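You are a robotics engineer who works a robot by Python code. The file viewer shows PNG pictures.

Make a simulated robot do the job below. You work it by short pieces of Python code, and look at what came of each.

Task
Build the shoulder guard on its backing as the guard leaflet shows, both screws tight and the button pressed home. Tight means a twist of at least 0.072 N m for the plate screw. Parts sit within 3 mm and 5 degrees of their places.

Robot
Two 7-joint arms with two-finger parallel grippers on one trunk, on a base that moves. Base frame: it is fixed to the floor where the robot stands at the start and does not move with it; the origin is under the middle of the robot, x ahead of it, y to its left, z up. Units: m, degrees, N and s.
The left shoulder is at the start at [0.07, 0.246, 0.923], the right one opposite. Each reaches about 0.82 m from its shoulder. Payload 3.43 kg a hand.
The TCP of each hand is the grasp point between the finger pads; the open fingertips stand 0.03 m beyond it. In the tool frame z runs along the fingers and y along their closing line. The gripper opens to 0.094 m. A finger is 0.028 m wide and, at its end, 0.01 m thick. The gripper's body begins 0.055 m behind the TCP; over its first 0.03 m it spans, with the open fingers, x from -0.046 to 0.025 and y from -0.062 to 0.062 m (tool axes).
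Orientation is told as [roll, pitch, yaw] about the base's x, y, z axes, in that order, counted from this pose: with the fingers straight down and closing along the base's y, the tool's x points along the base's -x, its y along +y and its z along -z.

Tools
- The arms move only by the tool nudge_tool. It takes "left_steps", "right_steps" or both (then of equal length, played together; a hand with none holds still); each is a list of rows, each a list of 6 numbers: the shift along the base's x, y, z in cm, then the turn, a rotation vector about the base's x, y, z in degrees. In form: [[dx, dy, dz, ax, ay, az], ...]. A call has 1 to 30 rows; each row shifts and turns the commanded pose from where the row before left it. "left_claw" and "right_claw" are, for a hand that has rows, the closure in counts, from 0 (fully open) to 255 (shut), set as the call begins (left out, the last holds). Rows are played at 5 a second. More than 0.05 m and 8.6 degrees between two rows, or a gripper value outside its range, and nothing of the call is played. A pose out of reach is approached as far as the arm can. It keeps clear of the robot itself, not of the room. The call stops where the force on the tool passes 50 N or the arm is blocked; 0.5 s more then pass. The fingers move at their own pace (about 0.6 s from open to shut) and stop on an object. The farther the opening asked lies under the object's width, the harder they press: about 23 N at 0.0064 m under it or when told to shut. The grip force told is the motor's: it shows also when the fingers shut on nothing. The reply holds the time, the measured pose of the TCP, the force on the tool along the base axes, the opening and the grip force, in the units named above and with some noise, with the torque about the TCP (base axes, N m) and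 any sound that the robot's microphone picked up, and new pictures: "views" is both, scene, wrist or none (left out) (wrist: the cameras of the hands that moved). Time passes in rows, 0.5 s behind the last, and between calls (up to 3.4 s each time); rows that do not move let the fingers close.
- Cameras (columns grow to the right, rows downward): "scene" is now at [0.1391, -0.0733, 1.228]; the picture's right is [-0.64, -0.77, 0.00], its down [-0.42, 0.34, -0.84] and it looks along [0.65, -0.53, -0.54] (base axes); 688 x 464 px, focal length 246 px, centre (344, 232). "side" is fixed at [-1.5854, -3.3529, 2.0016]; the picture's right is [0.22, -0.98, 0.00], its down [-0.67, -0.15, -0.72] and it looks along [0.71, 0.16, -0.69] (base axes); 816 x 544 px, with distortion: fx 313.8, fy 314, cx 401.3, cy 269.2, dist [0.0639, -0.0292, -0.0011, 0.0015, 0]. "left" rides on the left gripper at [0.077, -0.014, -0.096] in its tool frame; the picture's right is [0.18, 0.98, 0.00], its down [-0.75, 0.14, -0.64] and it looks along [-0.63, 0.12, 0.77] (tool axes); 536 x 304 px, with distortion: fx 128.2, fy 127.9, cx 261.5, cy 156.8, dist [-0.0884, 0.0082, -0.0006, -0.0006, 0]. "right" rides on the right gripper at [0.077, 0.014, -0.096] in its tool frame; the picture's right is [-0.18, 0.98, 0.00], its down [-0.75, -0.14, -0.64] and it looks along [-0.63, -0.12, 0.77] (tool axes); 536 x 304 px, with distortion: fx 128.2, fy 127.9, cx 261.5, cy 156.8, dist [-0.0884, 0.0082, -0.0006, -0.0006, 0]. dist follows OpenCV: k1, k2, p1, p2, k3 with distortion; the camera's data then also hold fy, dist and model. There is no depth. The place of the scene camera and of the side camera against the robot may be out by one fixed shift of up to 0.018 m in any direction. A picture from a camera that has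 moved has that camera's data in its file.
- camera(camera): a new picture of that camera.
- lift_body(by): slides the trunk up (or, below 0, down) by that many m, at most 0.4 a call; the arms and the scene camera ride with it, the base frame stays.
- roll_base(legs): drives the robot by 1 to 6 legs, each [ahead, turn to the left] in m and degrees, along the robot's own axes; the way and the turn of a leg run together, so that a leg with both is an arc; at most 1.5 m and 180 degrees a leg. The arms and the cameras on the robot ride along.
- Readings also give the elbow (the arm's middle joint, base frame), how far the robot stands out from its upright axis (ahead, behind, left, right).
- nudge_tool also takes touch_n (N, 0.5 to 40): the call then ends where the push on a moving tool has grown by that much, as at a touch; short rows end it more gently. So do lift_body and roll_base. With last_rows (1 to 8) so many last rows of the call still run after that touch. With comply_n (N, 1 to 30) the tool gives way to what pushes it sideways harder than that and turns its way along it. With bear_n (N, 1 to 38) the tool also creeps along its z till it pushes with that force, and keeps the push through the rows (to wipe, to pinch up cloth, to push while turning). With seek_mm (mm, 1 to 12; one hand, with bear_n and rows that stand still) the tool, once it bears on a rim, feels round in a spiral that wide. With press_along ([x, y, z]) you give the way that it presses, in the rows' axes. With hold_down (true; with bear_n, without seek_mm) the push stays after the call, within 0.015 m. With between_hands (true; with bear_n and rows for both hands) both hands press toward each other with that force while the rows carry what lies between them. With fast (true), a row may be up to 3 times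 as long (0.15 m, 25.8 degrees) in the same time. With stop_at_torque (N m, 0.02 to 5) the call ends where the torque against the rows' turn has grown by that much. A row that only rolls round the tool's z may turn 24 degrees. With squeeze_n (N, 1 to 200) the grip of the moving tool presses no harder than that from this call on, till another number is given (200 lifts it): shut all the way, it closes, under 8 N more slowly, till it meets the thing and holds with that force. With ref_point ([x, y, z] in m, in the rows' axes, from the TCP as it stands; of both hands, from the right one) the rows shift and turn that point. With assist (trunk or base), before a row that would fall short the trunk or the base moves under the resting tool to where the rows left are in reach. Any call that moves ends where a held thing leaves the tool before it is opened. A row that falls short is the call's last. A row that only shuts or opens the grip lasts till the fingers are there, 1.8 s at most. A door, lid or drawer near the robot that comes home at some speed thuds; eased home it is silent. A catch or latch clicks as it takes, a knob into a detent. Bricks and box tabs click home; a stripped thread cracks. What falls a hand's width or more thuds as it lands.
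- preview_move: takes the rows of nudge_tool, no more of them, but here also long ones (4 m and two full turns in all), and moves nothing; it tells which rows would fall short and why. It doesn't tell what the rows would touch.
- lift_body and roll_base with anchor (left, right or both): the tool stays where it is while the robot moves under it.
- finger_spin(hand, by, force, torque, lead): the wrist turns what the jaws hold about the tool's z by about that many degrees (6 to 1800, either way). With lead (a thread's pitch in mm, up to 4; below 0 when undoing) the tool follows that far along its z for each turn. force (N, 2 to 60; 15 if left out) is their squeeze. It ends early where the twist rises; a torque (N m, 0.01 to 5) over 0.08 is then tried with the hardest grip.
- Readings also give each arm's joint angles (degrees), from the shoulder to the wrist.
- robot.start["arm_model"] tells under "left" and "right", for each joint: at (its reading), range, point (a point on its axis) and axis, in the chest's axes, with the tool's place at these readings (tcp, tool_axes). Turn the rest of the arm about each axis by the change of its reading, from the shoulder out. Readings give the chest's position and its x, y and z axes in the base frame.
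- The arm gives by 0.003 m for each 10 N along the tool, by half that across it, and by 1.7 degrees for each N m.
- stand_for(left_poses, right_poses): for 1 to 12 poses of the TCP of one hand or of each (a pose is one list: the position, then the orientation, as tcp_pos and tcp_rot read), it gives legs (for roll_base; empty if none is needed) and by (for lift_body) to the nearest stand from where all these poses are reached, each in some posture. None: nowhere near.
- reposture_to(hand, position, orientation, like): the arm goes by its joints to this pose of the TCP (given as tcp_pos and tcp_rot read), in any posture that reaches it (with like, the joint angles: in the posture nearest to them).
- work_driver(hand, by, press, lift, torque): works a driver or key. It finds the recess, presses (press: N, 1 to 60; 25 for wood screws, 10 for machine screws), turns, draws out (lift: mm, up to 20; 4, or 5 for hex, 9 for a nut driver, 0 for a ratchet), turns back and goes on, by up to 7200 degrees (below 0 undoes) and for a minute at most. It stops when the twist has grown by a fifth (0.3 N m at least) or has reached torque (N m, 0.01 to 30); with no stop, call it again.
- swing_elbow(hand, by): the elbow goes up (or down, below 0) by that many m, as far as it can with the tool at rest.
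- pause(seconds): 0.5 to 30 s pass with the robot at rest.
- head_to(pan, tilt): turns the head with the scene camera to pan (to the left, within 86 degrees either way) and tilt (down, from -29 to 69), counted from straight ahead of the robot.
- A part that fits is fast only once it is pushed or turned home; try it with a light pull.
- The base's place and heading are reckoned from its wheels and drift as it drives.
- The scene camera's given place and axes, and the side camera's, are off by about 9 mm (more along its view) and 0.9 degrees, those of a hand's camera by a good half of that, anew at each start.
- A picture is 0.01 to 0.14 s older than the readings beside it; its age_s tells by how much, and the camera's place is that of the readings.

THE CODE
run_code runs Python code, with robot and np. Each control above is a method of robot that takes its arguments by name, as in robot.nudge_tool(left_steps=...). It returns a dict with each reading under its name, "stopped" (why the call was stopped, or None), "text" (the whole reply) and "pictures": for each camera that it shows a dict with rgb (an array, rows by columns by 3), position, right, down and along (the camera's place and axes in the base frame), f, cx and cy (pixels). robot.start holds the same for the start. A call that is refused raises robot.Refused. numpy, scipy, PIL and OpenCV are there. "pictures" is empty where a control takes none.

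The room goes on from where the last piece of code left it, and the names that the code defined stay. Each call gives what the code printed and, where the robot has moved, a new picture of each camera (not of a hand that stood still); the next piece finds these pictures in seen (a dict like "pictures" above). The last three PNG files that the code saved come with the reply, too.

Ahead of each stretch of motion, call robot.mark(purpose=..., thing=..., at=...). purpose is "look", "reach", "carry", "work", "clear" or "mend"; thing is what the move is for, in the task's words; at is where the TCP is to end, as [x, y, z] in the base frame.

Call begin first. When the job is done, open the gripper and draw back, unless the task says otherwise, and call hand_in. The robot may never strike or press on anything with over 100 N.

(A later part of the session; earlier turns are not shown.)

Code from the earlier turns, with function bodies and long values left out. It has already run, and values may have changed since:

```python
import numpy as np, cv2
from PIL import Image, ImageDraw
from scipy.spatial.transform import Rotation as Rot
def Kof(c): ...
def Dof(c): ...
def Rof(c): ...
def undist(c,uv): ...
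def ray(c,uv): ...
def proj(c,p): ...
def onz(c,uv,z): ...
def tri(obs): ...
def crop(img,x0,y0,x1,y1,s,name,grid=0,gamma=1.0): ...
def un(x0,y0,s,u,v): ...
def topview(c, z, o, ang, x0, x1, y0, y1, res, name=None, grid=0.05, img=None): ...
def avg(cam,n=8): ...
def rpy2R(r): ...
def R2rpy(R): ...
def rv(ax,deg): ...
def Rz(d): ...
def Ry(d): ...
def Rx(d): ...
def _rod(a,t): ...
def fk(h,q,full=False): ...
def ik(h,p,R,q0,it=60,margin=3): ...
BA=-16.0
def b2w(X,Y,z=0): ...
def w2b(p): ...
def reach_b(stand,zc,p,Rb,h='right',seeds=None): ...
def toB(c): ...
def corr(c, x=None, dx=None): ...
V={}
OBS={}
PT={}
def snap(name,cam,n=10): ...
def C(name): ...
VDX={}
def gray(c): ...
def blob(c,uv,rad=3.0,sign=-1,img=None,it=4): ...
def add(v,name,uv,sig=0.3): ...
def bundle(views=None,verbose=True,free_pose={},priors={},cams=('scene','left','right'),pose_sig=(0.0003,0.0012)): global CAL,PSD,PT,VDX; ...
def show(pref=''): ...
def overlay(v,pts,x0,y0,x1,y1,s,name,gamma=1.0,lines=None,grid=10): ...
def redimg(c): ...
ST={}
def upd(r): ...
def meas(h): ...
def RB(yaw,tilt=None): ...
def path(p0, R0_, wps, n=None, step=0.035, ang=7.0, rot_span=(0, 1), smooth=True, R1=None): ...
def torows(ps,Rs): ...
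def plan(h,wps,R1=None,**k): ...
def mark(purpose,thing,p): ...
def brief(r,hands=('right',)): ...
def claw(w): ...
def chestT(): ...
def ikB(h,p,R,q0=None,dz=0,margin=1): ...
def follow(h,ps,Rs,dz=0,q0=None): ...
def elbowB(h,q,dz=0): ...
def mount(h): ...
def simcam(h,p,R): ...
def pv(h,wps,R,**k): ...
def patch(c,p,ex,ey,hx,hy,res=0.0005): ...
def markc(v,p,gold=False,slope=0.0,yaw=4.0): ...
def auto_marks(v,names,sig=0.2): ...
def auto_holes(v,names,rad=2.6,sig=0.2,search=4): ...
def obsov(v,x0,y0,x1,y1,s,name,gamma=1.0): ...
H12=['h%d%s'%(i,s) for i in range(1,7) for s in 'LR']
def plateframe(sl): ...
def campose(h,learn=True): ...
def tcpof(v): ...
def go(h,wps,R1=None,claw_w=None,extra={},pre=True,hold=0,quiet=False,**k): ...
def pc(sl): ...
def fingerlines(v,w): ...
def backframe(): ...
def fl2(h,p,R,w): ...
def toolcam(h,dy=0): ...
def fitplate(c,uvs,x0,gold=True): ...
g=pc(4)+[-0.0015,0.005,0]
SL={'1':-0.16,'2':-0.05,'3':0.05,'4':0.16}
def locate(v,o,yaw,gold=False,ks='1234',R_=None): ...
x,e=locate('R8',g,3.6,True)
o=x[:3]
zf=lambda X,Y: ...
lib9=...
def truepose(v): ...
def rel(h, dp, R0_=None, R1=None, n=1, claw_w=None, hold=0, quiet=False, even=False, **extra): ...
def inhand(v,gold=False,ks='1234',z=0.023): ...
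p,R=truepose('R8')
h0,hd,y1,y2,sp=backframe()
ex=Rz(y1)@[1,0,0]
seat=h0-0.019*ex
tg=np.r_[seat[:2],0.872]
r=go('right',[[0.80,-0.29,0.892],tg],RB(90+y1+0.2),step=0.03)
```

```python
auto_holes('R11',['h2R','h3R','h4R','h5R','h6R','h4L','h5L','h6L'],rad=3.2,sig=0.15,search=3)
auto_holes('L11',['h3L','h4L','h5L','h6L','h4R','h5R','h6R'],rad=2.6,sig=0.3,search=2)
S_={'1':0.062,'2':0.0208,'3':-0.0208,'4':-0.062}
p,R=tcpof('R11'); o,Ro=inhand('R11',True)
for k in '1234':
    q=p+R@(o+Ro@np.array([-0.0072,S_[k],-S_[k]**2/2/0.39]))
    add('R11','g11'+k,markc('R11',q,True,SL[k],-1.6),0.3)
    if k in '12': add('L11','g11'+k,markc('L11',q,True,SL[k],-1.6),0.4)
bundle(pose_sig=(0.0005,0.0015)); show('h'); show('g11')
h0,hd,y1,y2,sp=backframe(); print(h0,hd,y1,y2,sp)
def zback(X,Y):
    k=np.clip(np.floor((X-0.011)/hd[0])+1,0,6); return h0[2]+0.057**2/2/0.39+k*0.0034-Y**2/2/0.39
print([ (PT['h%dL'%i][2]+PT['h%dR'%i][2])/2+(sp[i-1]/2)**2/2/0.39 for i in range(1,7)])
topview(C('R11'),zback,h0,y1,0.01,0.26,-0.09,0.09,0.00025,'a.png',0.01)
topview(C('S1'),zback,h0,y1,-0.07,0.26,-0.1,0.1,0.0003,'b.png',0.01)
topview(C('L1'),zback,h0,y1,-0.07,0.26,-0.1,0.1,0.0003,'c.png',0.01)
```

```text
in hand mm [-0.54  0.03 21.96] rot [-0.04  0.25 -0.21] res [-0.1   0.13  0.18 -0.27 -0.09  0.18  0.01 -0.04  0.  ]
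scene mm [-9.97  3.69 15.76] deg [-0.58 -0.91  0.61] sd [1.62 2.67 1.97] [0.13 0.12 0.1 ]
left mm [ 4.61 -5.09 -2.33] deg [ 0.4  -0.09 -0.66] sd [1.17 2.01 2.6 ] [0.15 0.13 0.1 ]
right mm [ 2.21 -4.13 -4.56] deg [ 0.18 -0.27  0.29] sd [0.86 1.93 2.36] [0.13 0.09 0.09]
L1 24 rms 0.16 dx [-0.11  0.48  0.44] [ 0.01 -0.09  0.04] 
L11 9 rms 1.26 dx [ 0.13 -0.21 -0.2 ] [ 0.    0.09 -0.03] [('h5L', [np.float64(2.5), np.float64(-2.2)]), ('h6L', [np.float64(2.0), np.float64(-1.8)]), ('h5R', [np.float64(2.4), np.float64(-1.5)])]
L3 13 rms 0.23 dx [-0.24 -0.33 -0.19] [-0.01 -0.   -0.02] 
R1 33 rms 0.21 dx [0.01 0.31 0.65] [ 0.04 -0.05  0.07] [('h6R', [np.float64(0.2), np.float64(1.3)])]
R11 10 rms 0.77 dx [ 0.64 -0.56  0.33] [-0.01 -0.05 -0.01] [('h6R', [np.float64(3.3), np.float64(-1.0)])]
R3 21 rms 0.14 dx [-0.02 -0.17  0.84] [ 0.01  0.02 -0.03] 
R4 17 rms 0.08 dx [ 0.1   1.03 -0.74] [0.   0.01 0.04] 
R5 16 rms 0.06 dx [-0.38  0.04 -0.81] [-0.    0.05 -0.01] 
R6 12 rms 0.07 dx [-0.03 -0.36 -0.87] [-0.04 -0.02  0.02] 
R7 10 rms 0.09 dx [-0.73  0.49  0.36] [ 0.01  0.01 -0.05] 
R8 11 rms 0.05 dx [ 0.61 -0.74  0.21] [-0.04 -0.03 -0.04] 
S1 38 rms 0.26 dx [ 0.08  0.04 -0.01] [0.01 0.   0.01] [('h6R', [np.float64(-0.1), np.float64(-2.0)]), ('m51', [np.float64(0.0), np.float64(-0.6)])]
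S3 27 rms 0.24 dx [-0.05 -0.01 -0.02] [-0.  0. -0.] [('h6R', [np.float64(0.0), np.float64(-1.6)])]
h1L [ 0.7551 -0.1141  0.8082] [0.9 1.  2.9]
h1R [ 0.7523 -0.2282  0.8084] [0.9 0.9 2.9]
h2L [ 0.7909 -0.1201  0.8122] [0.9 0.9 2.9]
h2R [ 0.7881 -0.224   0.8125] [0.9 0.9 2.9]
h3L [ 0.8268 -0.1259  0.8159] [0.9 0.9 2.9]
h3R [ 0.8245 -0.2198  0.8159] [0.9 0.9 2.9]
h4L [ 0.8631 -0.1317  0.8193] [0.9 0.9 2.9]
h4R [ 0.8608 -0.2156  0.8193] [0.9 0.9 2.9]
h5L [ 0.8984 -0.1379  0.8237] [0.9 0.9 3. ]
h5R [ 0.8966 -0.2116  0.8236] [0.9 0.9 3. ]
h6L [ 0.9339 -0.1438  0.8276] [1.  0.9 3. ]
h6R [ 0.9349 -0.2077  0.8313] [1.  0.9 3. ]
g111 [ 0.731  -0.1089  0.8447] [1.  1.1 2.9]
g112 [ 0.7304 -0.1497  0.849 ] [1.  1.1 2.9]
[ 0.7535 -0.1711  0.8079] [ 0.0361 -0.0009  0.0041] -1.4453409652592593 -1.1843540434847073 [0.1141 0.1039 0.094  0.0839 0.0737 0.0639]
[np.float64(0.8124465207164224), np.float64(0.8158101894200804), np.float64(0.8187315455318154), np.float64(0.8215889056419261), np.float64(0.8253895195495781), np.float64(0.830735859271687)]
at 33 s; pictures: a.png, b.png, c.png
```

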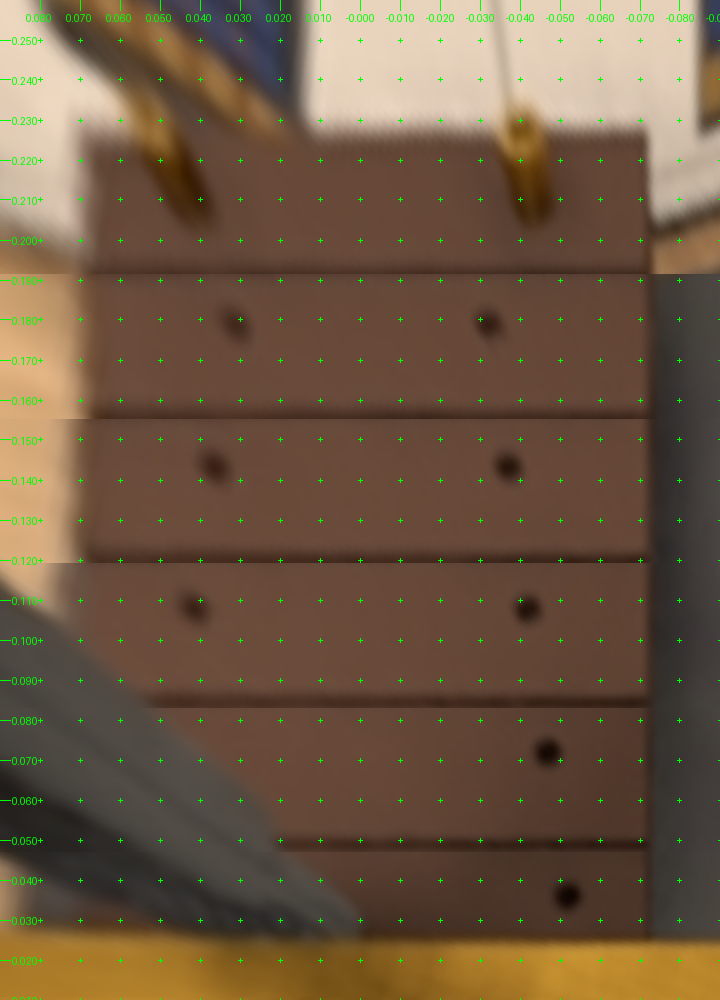

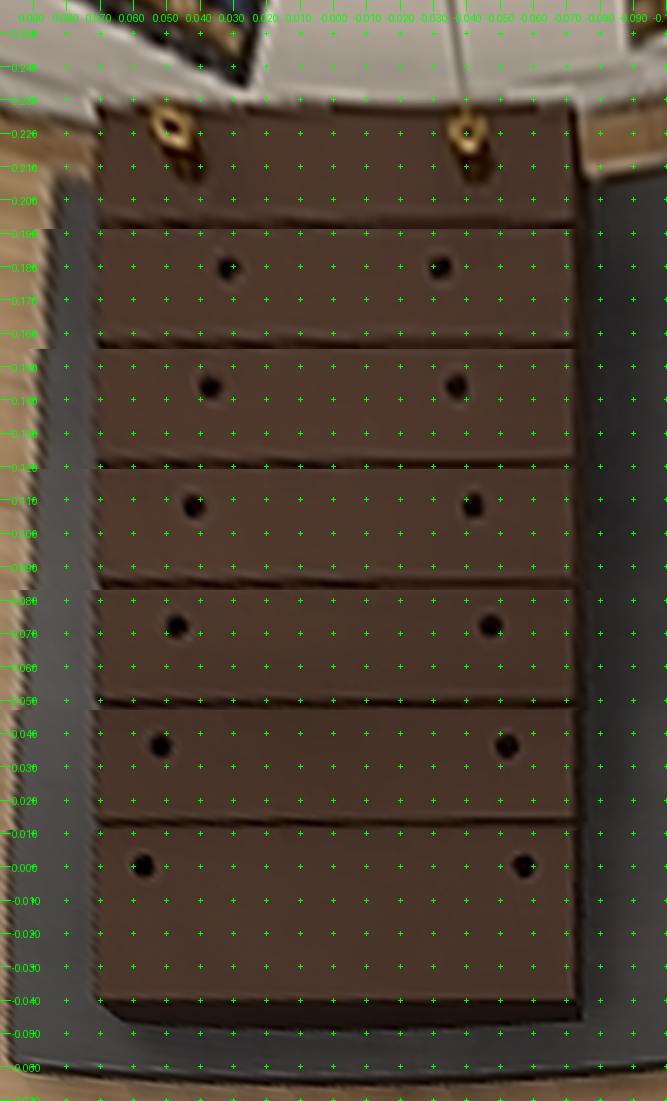

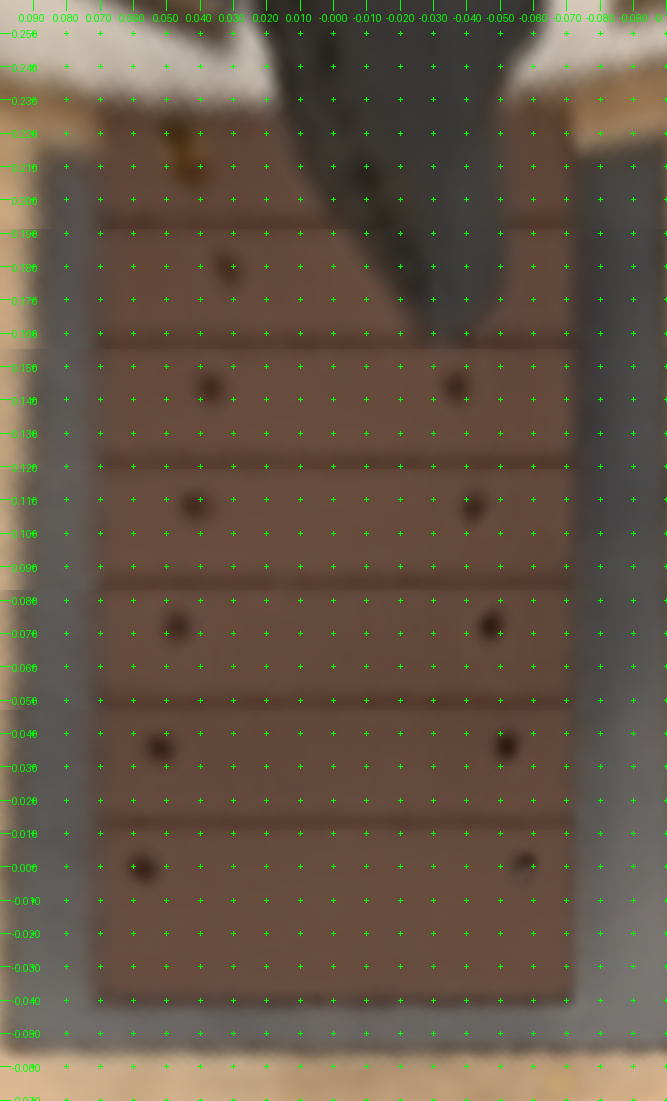

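```python
add('R11','h6R',blob(V['R11'],un(0,0,4,499,570),2.4),0.2)
for n,uv in (('h5L',(650,993)),('h6L',(630,1049)),('h5R',(471,883)),('h6R',(484,962))): add('L11',n,blob(V['L11'],un(40,0,6,*uv),2.0),0.35)
PT.pop('h6R')
bundle(pose_sig=(0.0005,0.0015)); show('h')
h0,hd,y1,y2,sp=backframe(); print(h0,hd,y1,y2,sp)
print([ (PT['h%dL'%i][2]+PT['h%dR'%i][2])/2+(sp[i-1]/2)**2/2/0.39 for i in range(1,7)])
p,R=truepose('R11'); print(p,R2rpy(R)); o,Ro=inhand('R11',True); print(p+R@o,np.degrees(Rot.from_matrix(R@Ro).as_rotvec()))
# the finished guard in the leaflet, rectified
for nm,us in (('lTR',un(180,145,7,1155,42)),('lBR',un(180,145,7,1203,843)),('lBL',un(180,145,7,58,927))): add('S1',nm,us,0.5)
add('L1','lTR',un(75,105,6,48,548),0.5); add('L1','lBR',un(75,105,6,502,43),0.5); add('L1','lBL',un(75,105,6,1063,423),0.5)
LP={n:tri([(C(v),OBS[v,n][0]) for v in ('S1','L1')]) for n in ('lTR','lBR','lBL')}; print(LP)
for n in LP:
    for v in ('S1','L1'): OBS.pop((v,n))
lo=LP['lBL'][0]; lx=LP['lBR'][0]-lo; ly=LP['lTR'][0]-LP['lBR'][0]; LW=np.linalg.norm(lx); LH=np.linalg.norm(ly); lx/=LW; ly/=LH
def leaf(v,u0,u1,w0,w1,res,name=None):
    c=C(v); U,W=np.meshgrid(np.arange(u0,u1,res),np.arange(w1,w0,-res)); pts=lo+U[...,None]*lx+W[...,None]*ly
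    uv=proj(c,pts.reshape(-1,3)).reshape(U.shape+(2,)).astype(np.float32)
    im=Image.fromarray(cv2.remap(c['rgb'],uv[...,0],uv[...,1],cv2.INTER_CUBIC))
    if name: im.save(name)
    return im
leaf('R11',0,LW,0,LH,0.00033,'a.png')
```

```text
scene mm [-10.51   3.67  15.5 ] deg [-0.58 -0.87  0.58] sd [1.6  2.67 1.96] [0.13 0.12 0.1 ]
left mm [ 4.99 -5.43 -3.19] deg [ 0.27 -0.12 -0.71] sd [1.17 2.01 2.58] [0.15 0.13 0.1 ]
right mm [ 2.61 -3.69 -4.75] deg [ 0.27 -0.3   0.28] sd [0.85 1.93 2.35] [0.13 0.09 0.09]
L1 24 rms 0.15 dx [-0.14  0.45  0.25] [ 0.02 -0.05  0.02] 
L11 9 rms 0.10 dx [-0.05 -0.09  0.22] [-0.03 -0.04 -0.02] 
L3 13 rms 0.25 dx [-0.04 -0.39 -0.42] [ 0.01  0.09 -0.01] 
R1 33 rms 0.13 dx [0.05 0.3  0.6 ] [ 0.04 -0.06  0.07] 
R11 10 rms 0.04 dx [ 0.59 -0.52  0.38] [-0.04 -0.06 -0.01] 
R3 21 rms 0.14 dx [-0.05 -0.1   0.87] [ 0.01  0.02 -0.03] 
R4 17 rms 0.08 dx [ 0.1   1.01 -0.71] [0.01 0.01 0.04] 
R5 16 rms 0.06 dx [-0.38 -0.01 -0.78] [-0.    0.05 -0.01] 
R6 12 rms 0.07 dx [-0.02 -0.4  -0.84] [-0.04 -0.01  0.02] 
R7 10 rms 0.09 dx [-0.7   0.51  0.22] [ 0.01  0.01 -0.05] 
R8 11 rms 0.05 dx [ 0.61 -0.77  0.24] [-0.04 -0.03 -0.04] 
S1 38 rms 0.12 dx [ 0.08  0.02 -0.02] [0.01 0.   0.  ] [('m51', [np.float64(0.0), np.float64(-0.6)])]
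S3 27 rms 0.08 dx [-0.05  0.01 -0.01] [ 0. -0.  0.] 
h1L [ 0.7549 -0.114   0.8082] [0.9 1.  2.9]
h1R [ 0.7521 -0.2281  0.8084] [0.9 0.9 2.9]
h2L [ 0.7908 -0.12    0.8122] [0.9 0.9 2.9]
h2R [ 0.7879 -0.2239  0.8125] [0.9 0.9 2.9]
h3L [ 0.8267 -0.1259  0.8161] [0.9 0.9 2.9]
h3R [ 0.8244 -0.2198  0.816 ] [0.9 0.9 2.9]
h4L [ 0.8628 -0.1317  0.8197] [0.9 0.9 2.9]
h4R [ 0.8605 -0.2156  0.8198] [0.9 0.9 2.9]
h5L [ 0.8984 -0.1377  0.8235] [0.9 0.9 2.9]
h5R [ 0.8968 -0.2115  0.8234] [0.9 0.9 2.9]
h6L [ 0.9342 -0.1436  0.8273] [1.  0.9 3. ]
h6R [ 0.9326 -0.2074  0.8274] [1.  0.9 3. ]
[ 0.7535 -0.1711  0.8084] [ 0.036  -0.0009  0.0038] -1.399818256997565 -1.4453974458595795 [0.1141 0.1039 0.0939 0.0839 0.0738 0.0639]
[np.float64(0.81247382248282), np.float64(0.8158315854183982), np.float64(0.8188811070570483), np.float64(0.8220291938820946), np.float64(0.8252066410071732), np.float64(0.8286675442408685)]
[ 0.7367 -0.1703  0.8714] [-0.3066 -0.2419 88.5181]
in hand mm [ 0.91  0.28 21.3 ] rot [-0.11  0.25  0.02] res [-0.09  0.13  0.17 -0.27 -0.09  0.18  0.01 -0.04  0.  ]
[ 0.7365 -0.1711  0.8501] [ 0.1289 -0.0574 -1.4666]
{'lTR': (array([ 1.1712, -0.376 ,  1.0456]), [array([-0. , -0.2]), array([ 0.2, -0.2])]), 'lBR': (array([ 1.0241, -0.3761,  0.7855]), [array([-0.1,  0.1]), array([-0.1,  0. ])]), 'lBL': (array([1.0287, 0.044 , 0.7824]), [array([ 0., -0.]), array([0., 0.])])}
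at 33 s; pictures: a.png
```

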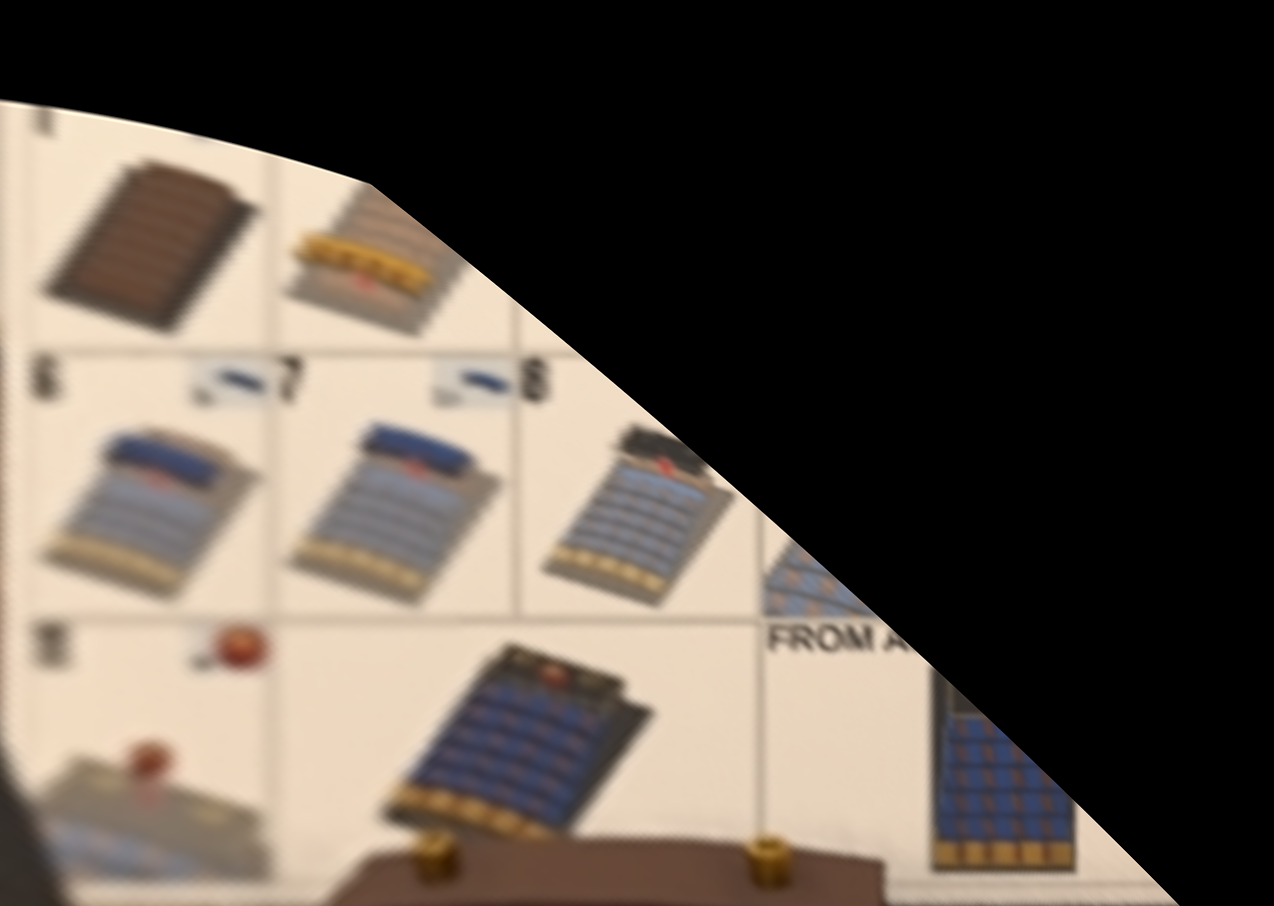

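```python
def steps(h,dps,**extra):
    rows=[[float(x) for x in np.r_[100*Rz(BA)@np.array(d[:3],float),Rz(BA)@np.array(d[3:] if len(d)>3 else [0,0,0],float)]] for d in dps]
    cw=extra.pop('claw_w',None)
    if cw is not None: extra[h+'_claw']=claw(cw) if cw>0 else 255
    r=robot.nudge_tool(**{h+'_steps':rows},**extra); brief(r,(h,))
    p,R=campose(h); print('  cam-tcp',np.round(p,4),np.round(R2rpy(R),2)); return r
mark('carry','the gold plate',[0.737,-0.170,0.846])
r=steps('right',[[0.0001,0.0001,-0.004]]*4+[[0,0,-0.001]]*13,touch_n=2.5)
snap('R12','right'); snap('L12','left',8)
o,Ro=inhand('R12',True)
crop(V['R12'],60,0,340,220,4.5,'a.png',10,0.6); crop(V['L12'],70,20,230,170,7,'b.png',10,0.7)
```

```text
right p [ 0.7377 -0.1697  0.8467] rpy [-0.4 -0.3 88.6] F [1.  0.2 1.2] T [-0.    0.01  0.  ] open 0.0563 grip 23.4 q [138.0, -14.4, 23.5, 112.6, -7.1, -27.6, -8.1]
t 36.1 chest [0.2526, -0.4301, 1.142] stopped: stopped in row 15 (right hand): the force on the tool changed by as much as was asked; the commanded pose now lies on the row's line, as far along as the tool got
right joints allow a turn about the tool's z of: [10.0, -220.0]
stopped in row 15 (right hand): the force on the tool changed by as much as was asked; the commanded pose now lies on the row's line, as far along as the tool got
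  cam-tcp [ 0.737  -0.1701  0.8463] [-0.19 -0.26 88.58]
in hand mm [ 0.85  0.29 21.3 ] rot [-0.17  0.19  0.14] res [-0.15  0.14  0.16 -0.25  0.06  0.14 -0.07 -0.02  0.01]
at 36 s; pictures: scene, right, side, a.png, b.png
```

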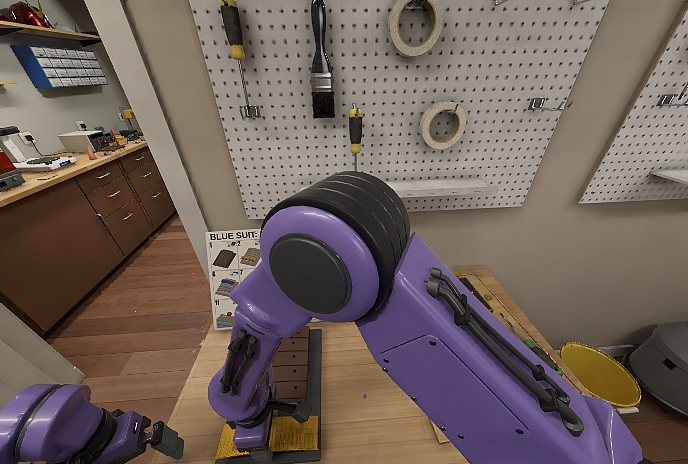

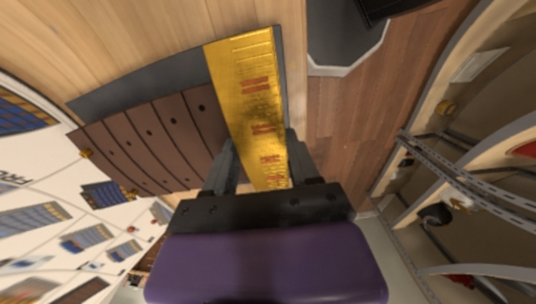

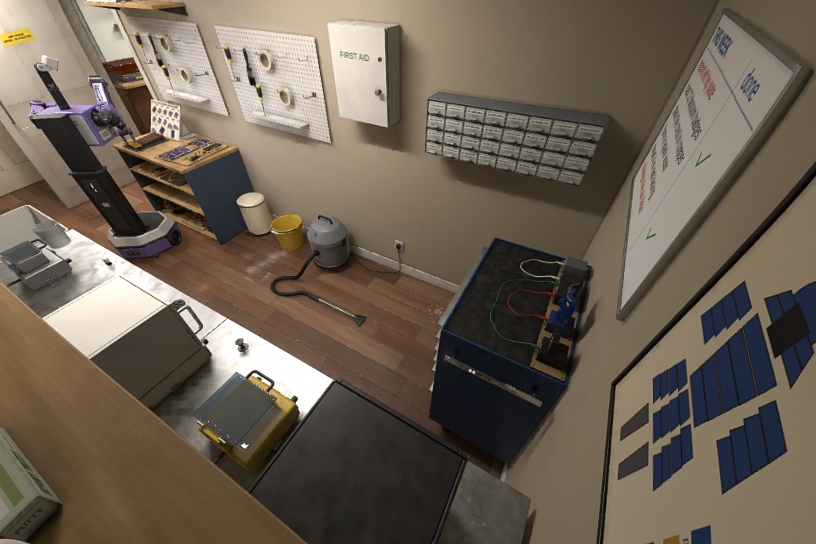

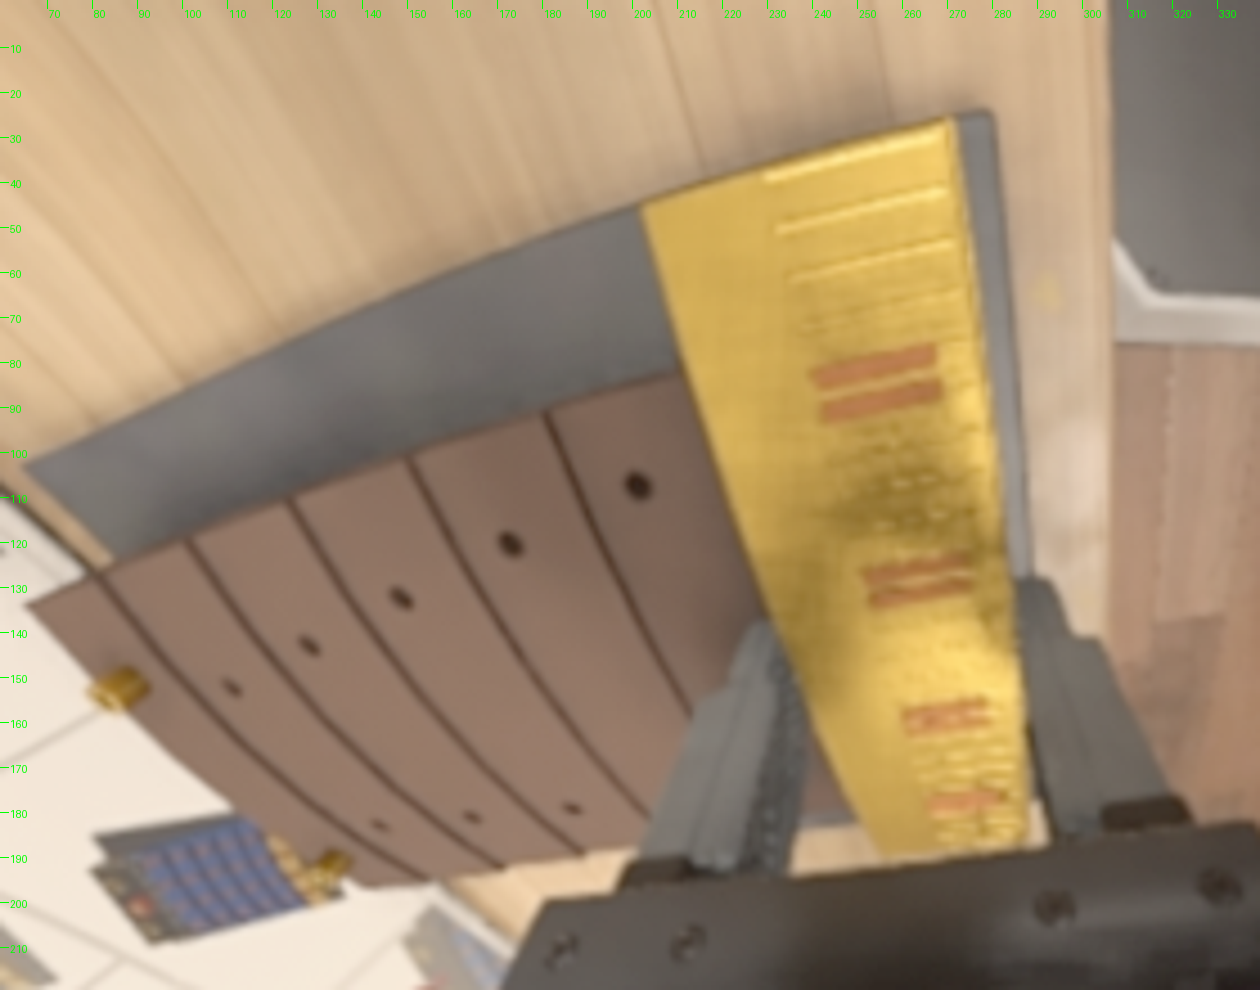

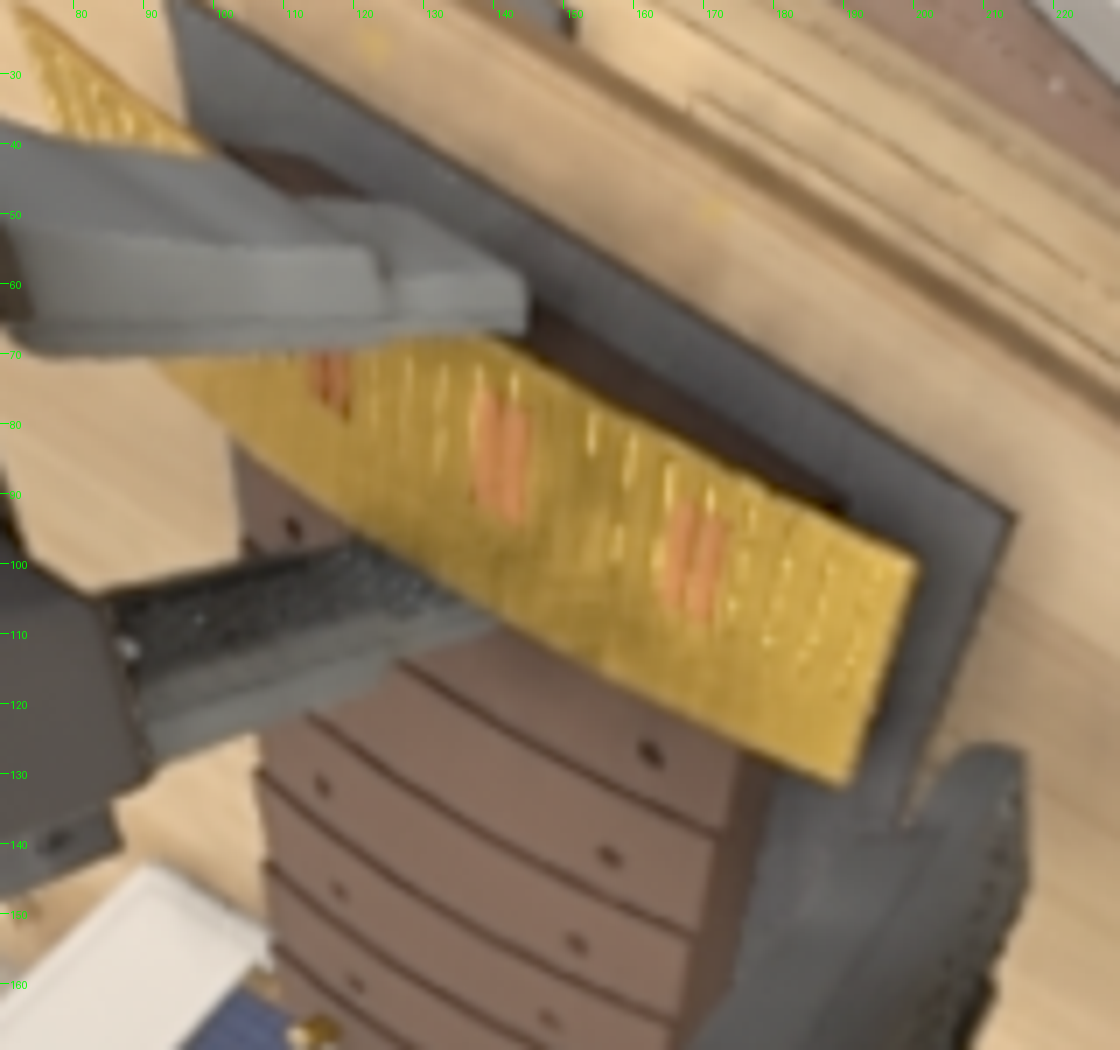

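```python
mark('carry','the gold plate',[0.737,-0.170,0.847])
r=steps('right',[[0,0,0.0005],[0,0,0]],claw_w=0.061)
snap('R13','right'); snap('L13','left',8)
for v in ('R12','R13'): auto_holes(v,['h2R','h3R','h4R','h5R','h6R','h4L','h5L','h6L'],rad=3.4,sig=0.15,search=1)
bundle(pose_sig=(0.0005,0.0015),verbose=False)
h0,hd,y1,y2,sp=backframe(); YB=(y1+y2)/2
def inback(x):
    Q=Rz(-YB); return np.round((Q@(x[:3]-h0))*1e3-[0,0,4.2],1), np.round(np.degrees(Rot.from_matrix(Q@Rot.from_rotvec(x[3:]).as_matrix()).as_rotvec()),2)
x,e=locate('R12',[0.7368,-0.1708,0.825],-1.4,True); print('before',inback(x),e)
x,e=locate('R13',[0.7368,-0.1708,0.818],-1.4,True); print('after',inback(x),e)
crop(V['R13'],60,0,340,220,4.5,'a.png',10,0.6); crop(V['L13'],70,20,230,170,7,'b.png',10,0.7)
```

```text
right p [ 0.7382 -0.1703  0.8475] rpy [-0.4 -0.3 88.6] F [ 0.5 -0.2 -1.3] T [ 0.01 -0.04 -0.01] open 0.0612 grip 0.0 q [138.1, -14.4, 23.5, 112.7, -7.0, -27.7, -8.1]
t 36.9 chest [0.2526, -0.43, 1.142] stopped: None
right joints allow a turn about the tool's z of: [10.0, -220.0]
  cam-tcp [ 0.7375 -0.1709  0.8489] [-0.25 -0.34 88.62]
before (array([-16.4,  -0.6,  12.7]), array([0.08, 0.01, 0.16])) [-0.15  0.13  0.16 -0.25  0.06  0.14 -0.07 -0.02  0.01]
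after (array([-16.8,   0.1,   3. ]), array([0.57, 0.  , 0.06])) [ 0.12  0.11  0.06 -0.31 -0.35  0.28  0.19 -0.09 -0.01]
at 37 s; pictures: scene, right, side, a.png, b.png
```

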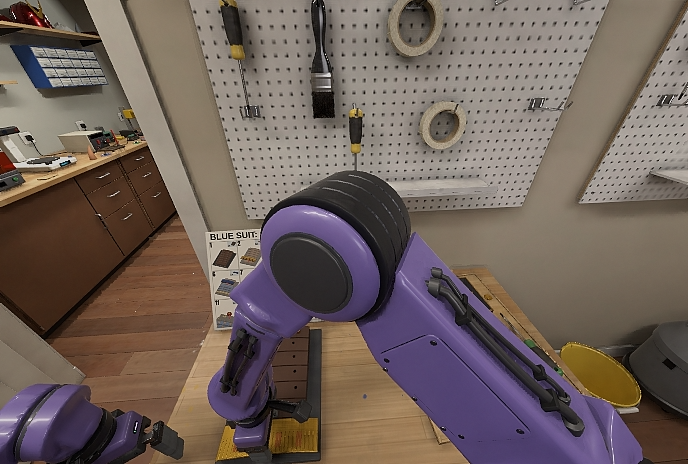

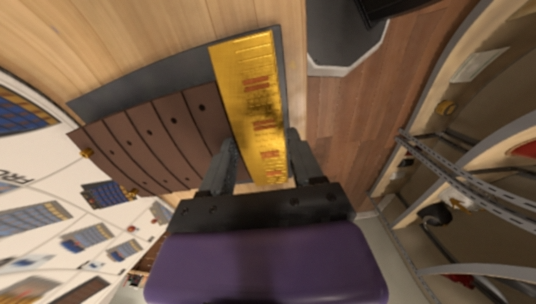

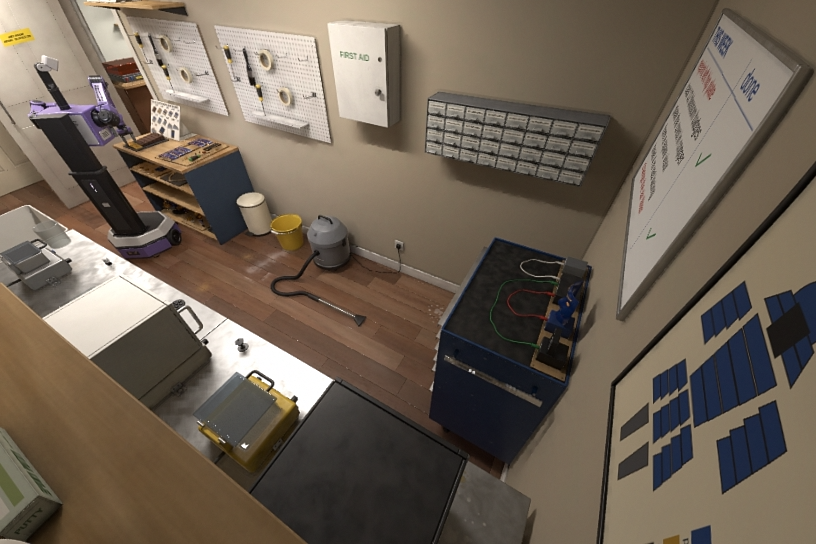

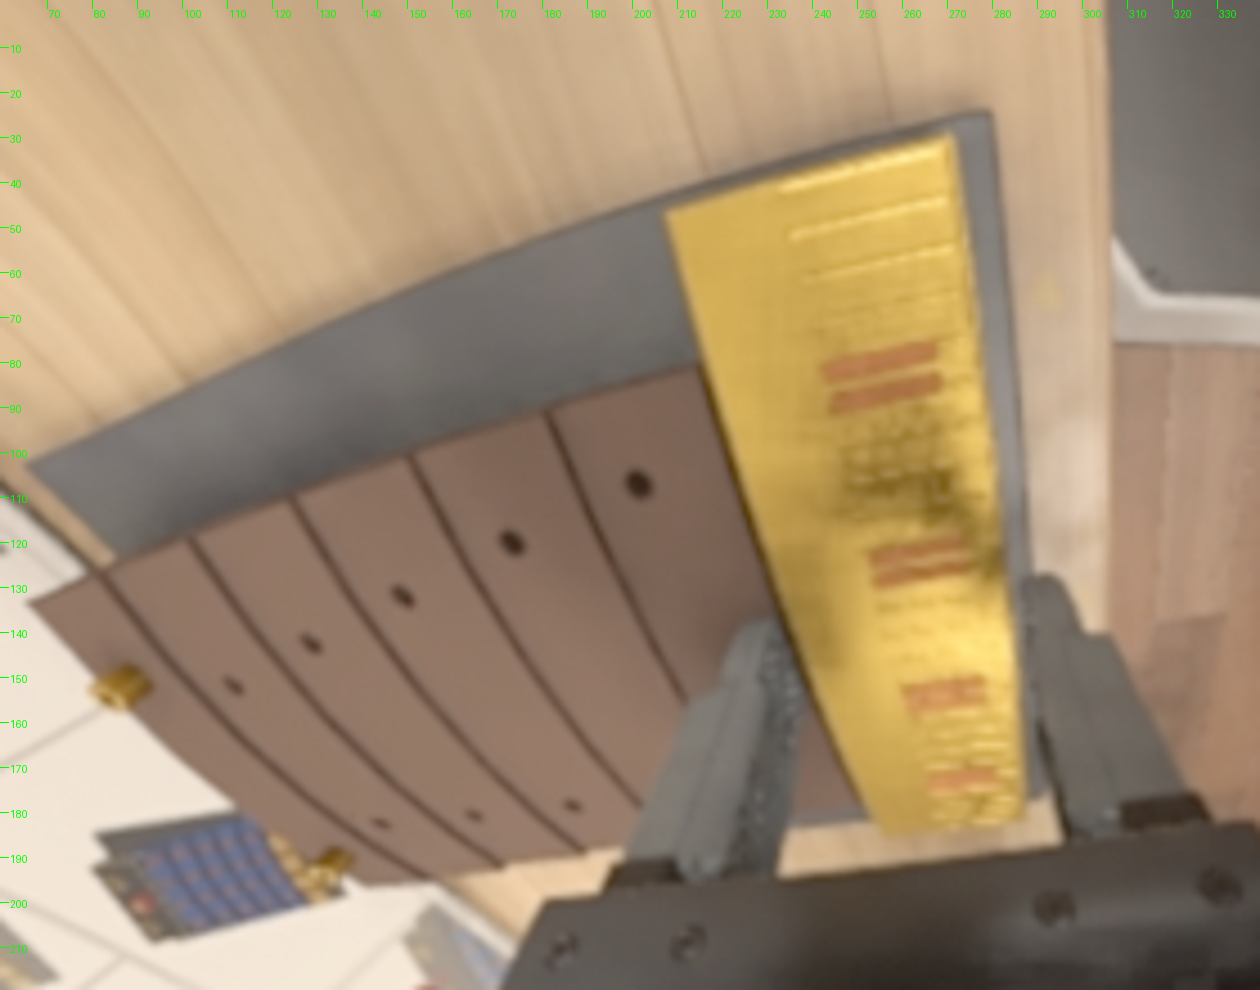

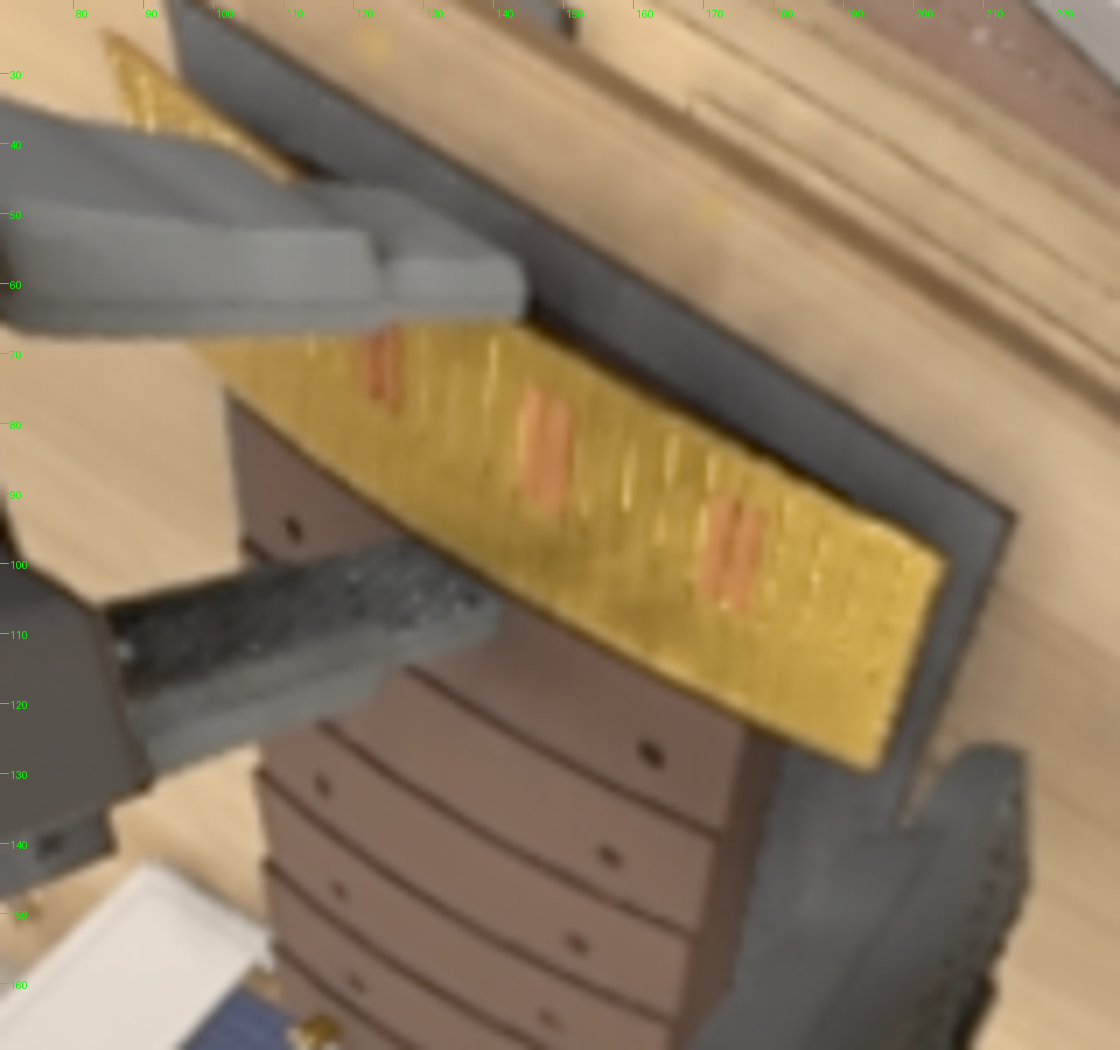

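```python
a=crop(V['S1'],270,80,540,160,4.5,None,10); b=crop(V['S11'],280,160,550,240,4.5,None,10); c_=crop(V['S10'],280,160,550,240,4.5,None,10)
im=Image.new('RGB',(1215,1080)); im.paste(a,(0,0)); im.paste(b,(0,360)); im.paste(c_,(0,720)); im.save('a.png')
```

```text
at 37 s; pictures: a.png
```

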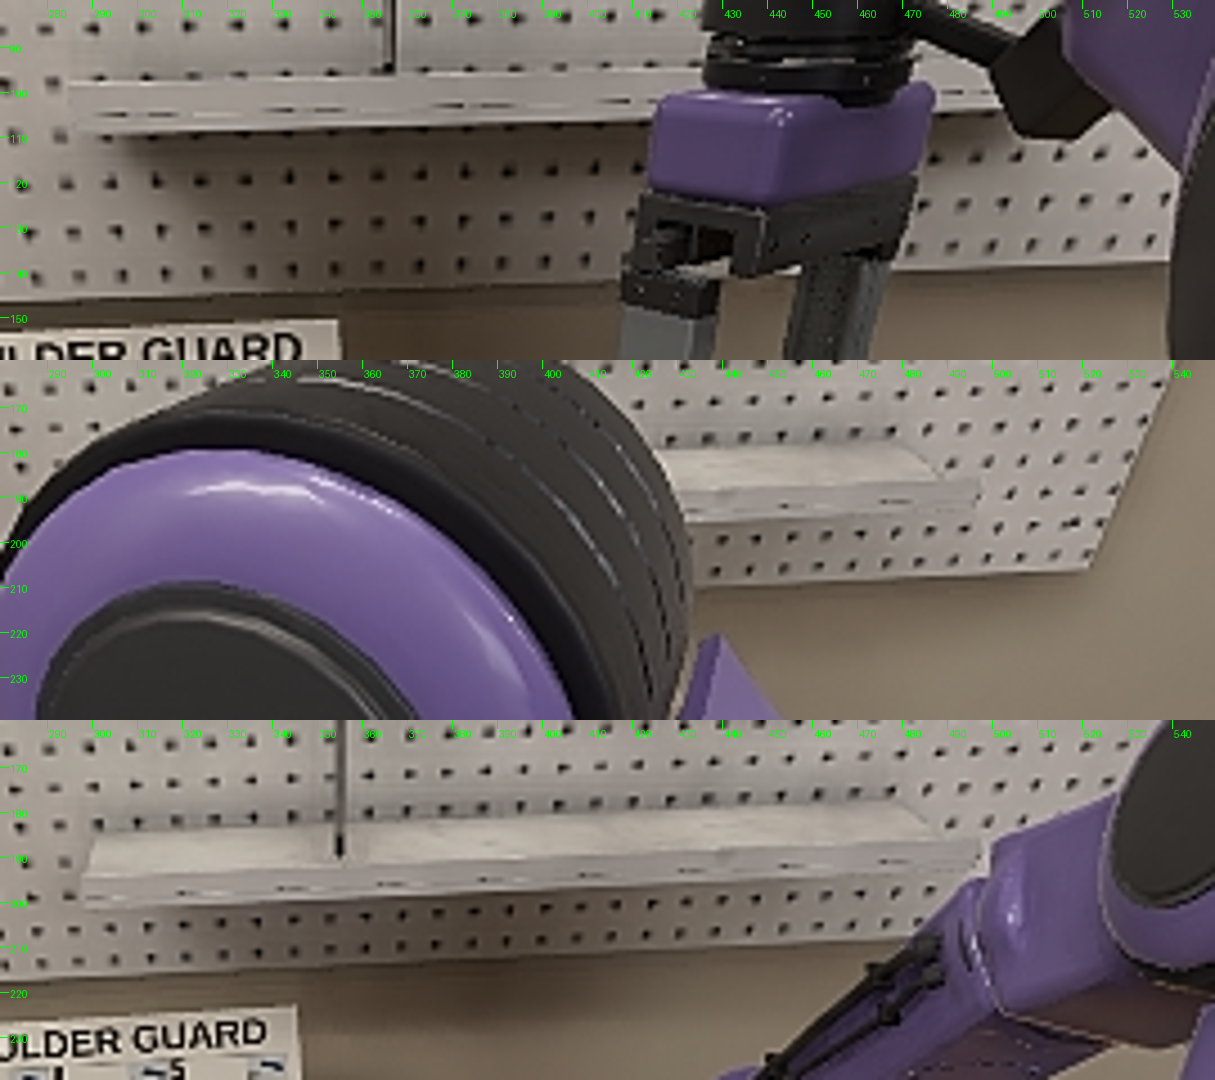

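```python
def onx(c,uv,X):
    d=ray(c,uv); return c['position']+d*(X-c['position'][0])/d[0]
sh=tri([(C('S1'),un(270,80,4.5,78,136)),(C('S10'),un(280,160,4.5,85,907-720))]); print('shelf front-left bottom',sh)
pb=tri([(C('S1'),[531,137.5]),(C('S11'),un(280,160,4.5,1088,568-360))]); print('pegboard corner?',pb)
print('driver tip',tri([(C('S1'),un(270,80,4.5,389,72)),(C('S10'),un(280,160,4.5,340,856-720))]))
print('shelf right',onx(C('S11'),un(280,160,4.5,978,507-360),sh[0][0]))
for X in (1.19,1.21): print(onx(C('S1'),un(270,80,4.5,400,290),X),onx(C('S10'),un(280,160,4.5,400,968-720),X))
crop(V['S10'],400,230,530,350,9,'a.png',10,0.7)
```

```text
shelf front-left bottom (array([ 1.1343, -0.2478,  1.1475]), [array([-0.1,  0. ]), array([ 0., -0.])])
pegboard corner? (array([ 1.2145, -0.9457,  1.0489]), [array([ 9.9, -0.9]), array([-8.3, -0.3])])
driver tip (array([ 1.1349, -0.3999,  1.171 ]), [array([ 0.1, -0. ]), array([-0.1,  0. ])])
shelf right [ 1.1343 -0.8063  1.1405]
[ 1.19   -0.4146  1.0554] [ 1.19   -0.45    1.0612]
[ 1.21   -0.4175  1.0505] [ 1.21   -0.454   1.0498]
at 37 s; pictures: a.png
```

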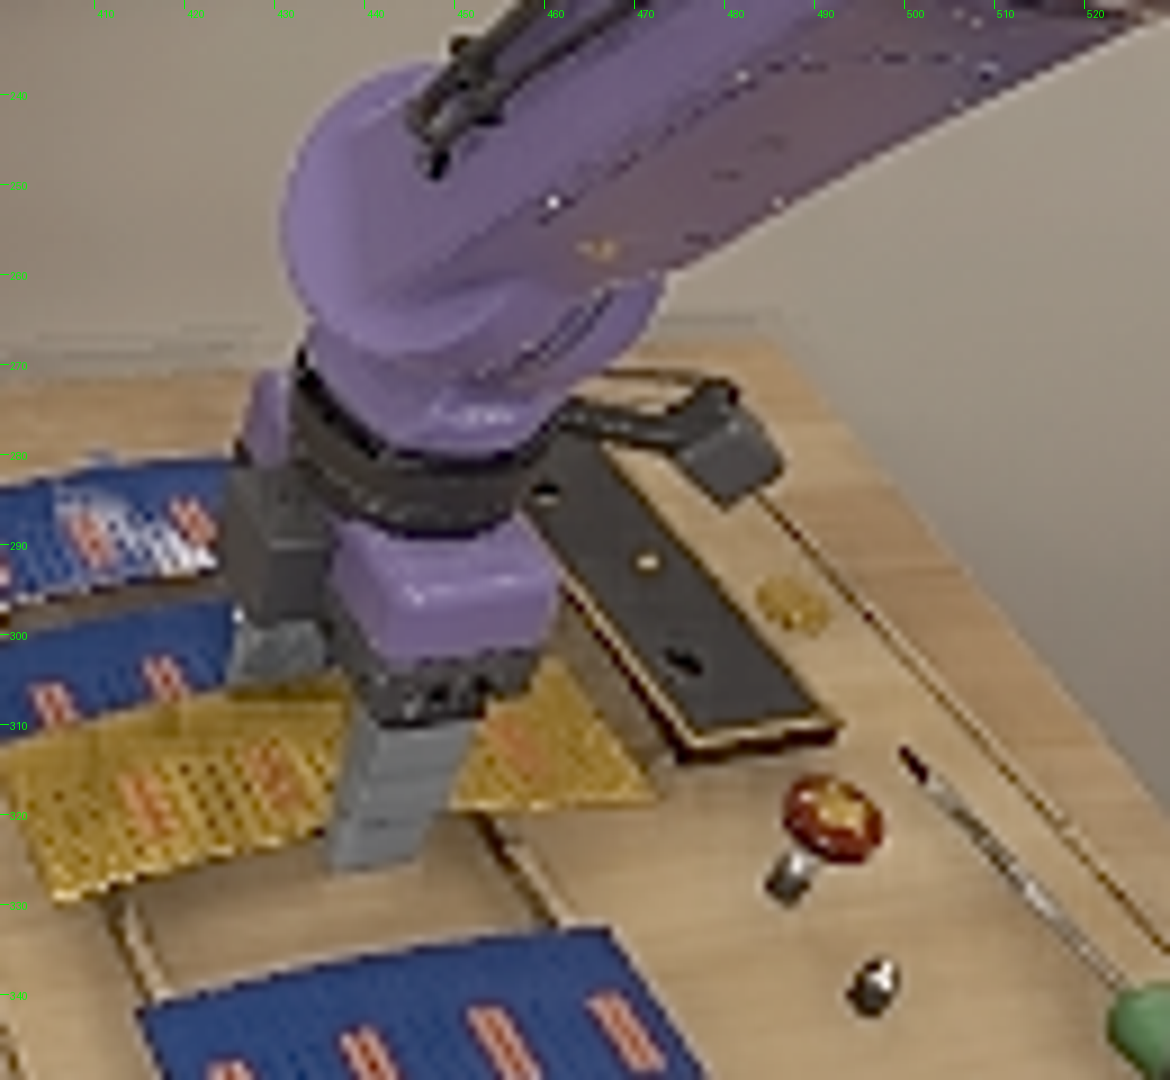

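```python
lib10='''
NV=[20]
def nm(prefix):
    NV[0]+=1; return prefix+str(NV[0])
def hover_pick(sl,wps,thing,refs):
    g=pc(sl)+[0,0,0.0005]; yw=plateframe(sl)[1]
    mark('reach',thing,g+[0,0,0.022])
    go('right',wps+[g+[0,0,0.04]],RB(90+yw),claw_w=0.063,step=0.045,rot_span=(0.1,0.85))
    v=nm('R'); snap(v,'right',8)
    x,e=locate(corr(V[v]),g,yw,False,refs); p,R=tcpof(v)
    print(v,'plate',x[:3],np.degrees(x[3:]),e,'rel mm',np.round((x[:3]-p)*1e3,1))
    o=x[:3]; zf=lambda X,Y: o[2]-0.001-Y**2/2/0.39
    topview(corr(V[v]),zf,o,np.degrees(x[5]),-0.06,0.06,-0.11,0.11,0.0002,'a.png',0.01)
    return v,x
def grab(v,x,thing,refs='1234'):
    p,R=tcpof(v); tg=x[:3]+[0,0,0.0222]
    mark('reach',thing,tg)
    r=rel('right',tg-p,R,RB(90+np.degrees(x[5])),n=4,touch_n=5)
    if r['stopped']: return False
    r=rel('right',np.zeros(3),n=1,claw_w=0.046)
    w=nm('R'); snap(w,'right',6); o,Ro=inhand(w,False,refs)
    return (0.053<ST['right_opening']<0.059) and o[2]<0.0235
def seatof(k): return h0+Rz(YB)@np.array([-0.0168+0.036*(k-1),0,0.0042+0.003+0.0032*(k-1)])
def carry(k,mids,thing,refs='1234',lift=(0.007,0.012,0.014),n=None,step=0.035):
    p,R=campose('right'); s=seatof(k); tg=s+[0,0,0.022+0.030]
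    p1=p+[0,0,sum(lift)]
    ps,Rs=path(p1,R,[p1+[0,0,0.010]]+mids+[tg],R1=RB(90+YB),step=step,rot_span=(0.1,0.9),n=n)
    rows=[[0,0,100*l,0,0,0] for l in lift]+torows(ps,Rs)
    t=robot.preview_move(right_steps=rows)['text']
    if 'every row' not in t: print(t); raise RuntimeError('preview')
    mark('carry',thing,s+[0,0,0.031])
    r=robot.nudge_tool(right_steps=rows); brief(r)
    v=nm('R'); snap(v,'right'); return v
def backfix(v,k0,show_=True):
    # camera pose from the backing's free holes
    c=corr(V[v]); names=[n for n in H12 if int(n[1])>k0]
    g=[]
    for n in names:
        u=proj(c,PT[n])
        if u[0]>=8 and u[1]<196 and not (u[0]>222-(u[1]-135)*0.45-6 and u[1]>130): g.append(n)
    auto_holes(v,g,rad=3.4,sig=0.15,search=1)
    return g
'''
open('lib10.py','w').write(lib10); exec(lib10)
p,R=campose('right'); g=pc(6); print(g)
mark('clear','the gold plate',p+[0,0,0.03])
v,x=hover_pick(6,[p+[0,0,0.035],[0.96,-0.53,0.875],g+[-0.01,0.005,0.062]],'the longest blue plate','1234')
```

```text
[ 1.1106 -0.6072  0.8076]
right p [ 1.1109 -0.6065  0.8473] rpy [ 0.   0.1 94.6] F [-0.1 -0.5  0.4] T [-0.02  0.03 -0.01] open 0.0632 grip 0.0 q [121.6, 53.4, 0.6, 59.5, -14.3, -64.5, -72.6]
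t 41.1 chest [0.2527, -0.4303, 1.1421] stopped: None
right joints allow a turn about the tool's z of: [270.0, -110.0]
  cam-tcp [ 1.1104 -0.6074  0.8469] [-0.01  0.34 94.56] err mm [-0.1 -0.2 -1.3]
R21 plate [ 1.1104 -0.607   0.8084] [0.126  0.0005 4.3326] [-0.01  0.08 -0.   -0.16  0.02  0.11 -0.01 -0.03  0.  ] rel mm [ -0.1   0.4 -38.5]
at 41 s; pictures: scene, right, side, a.png
```

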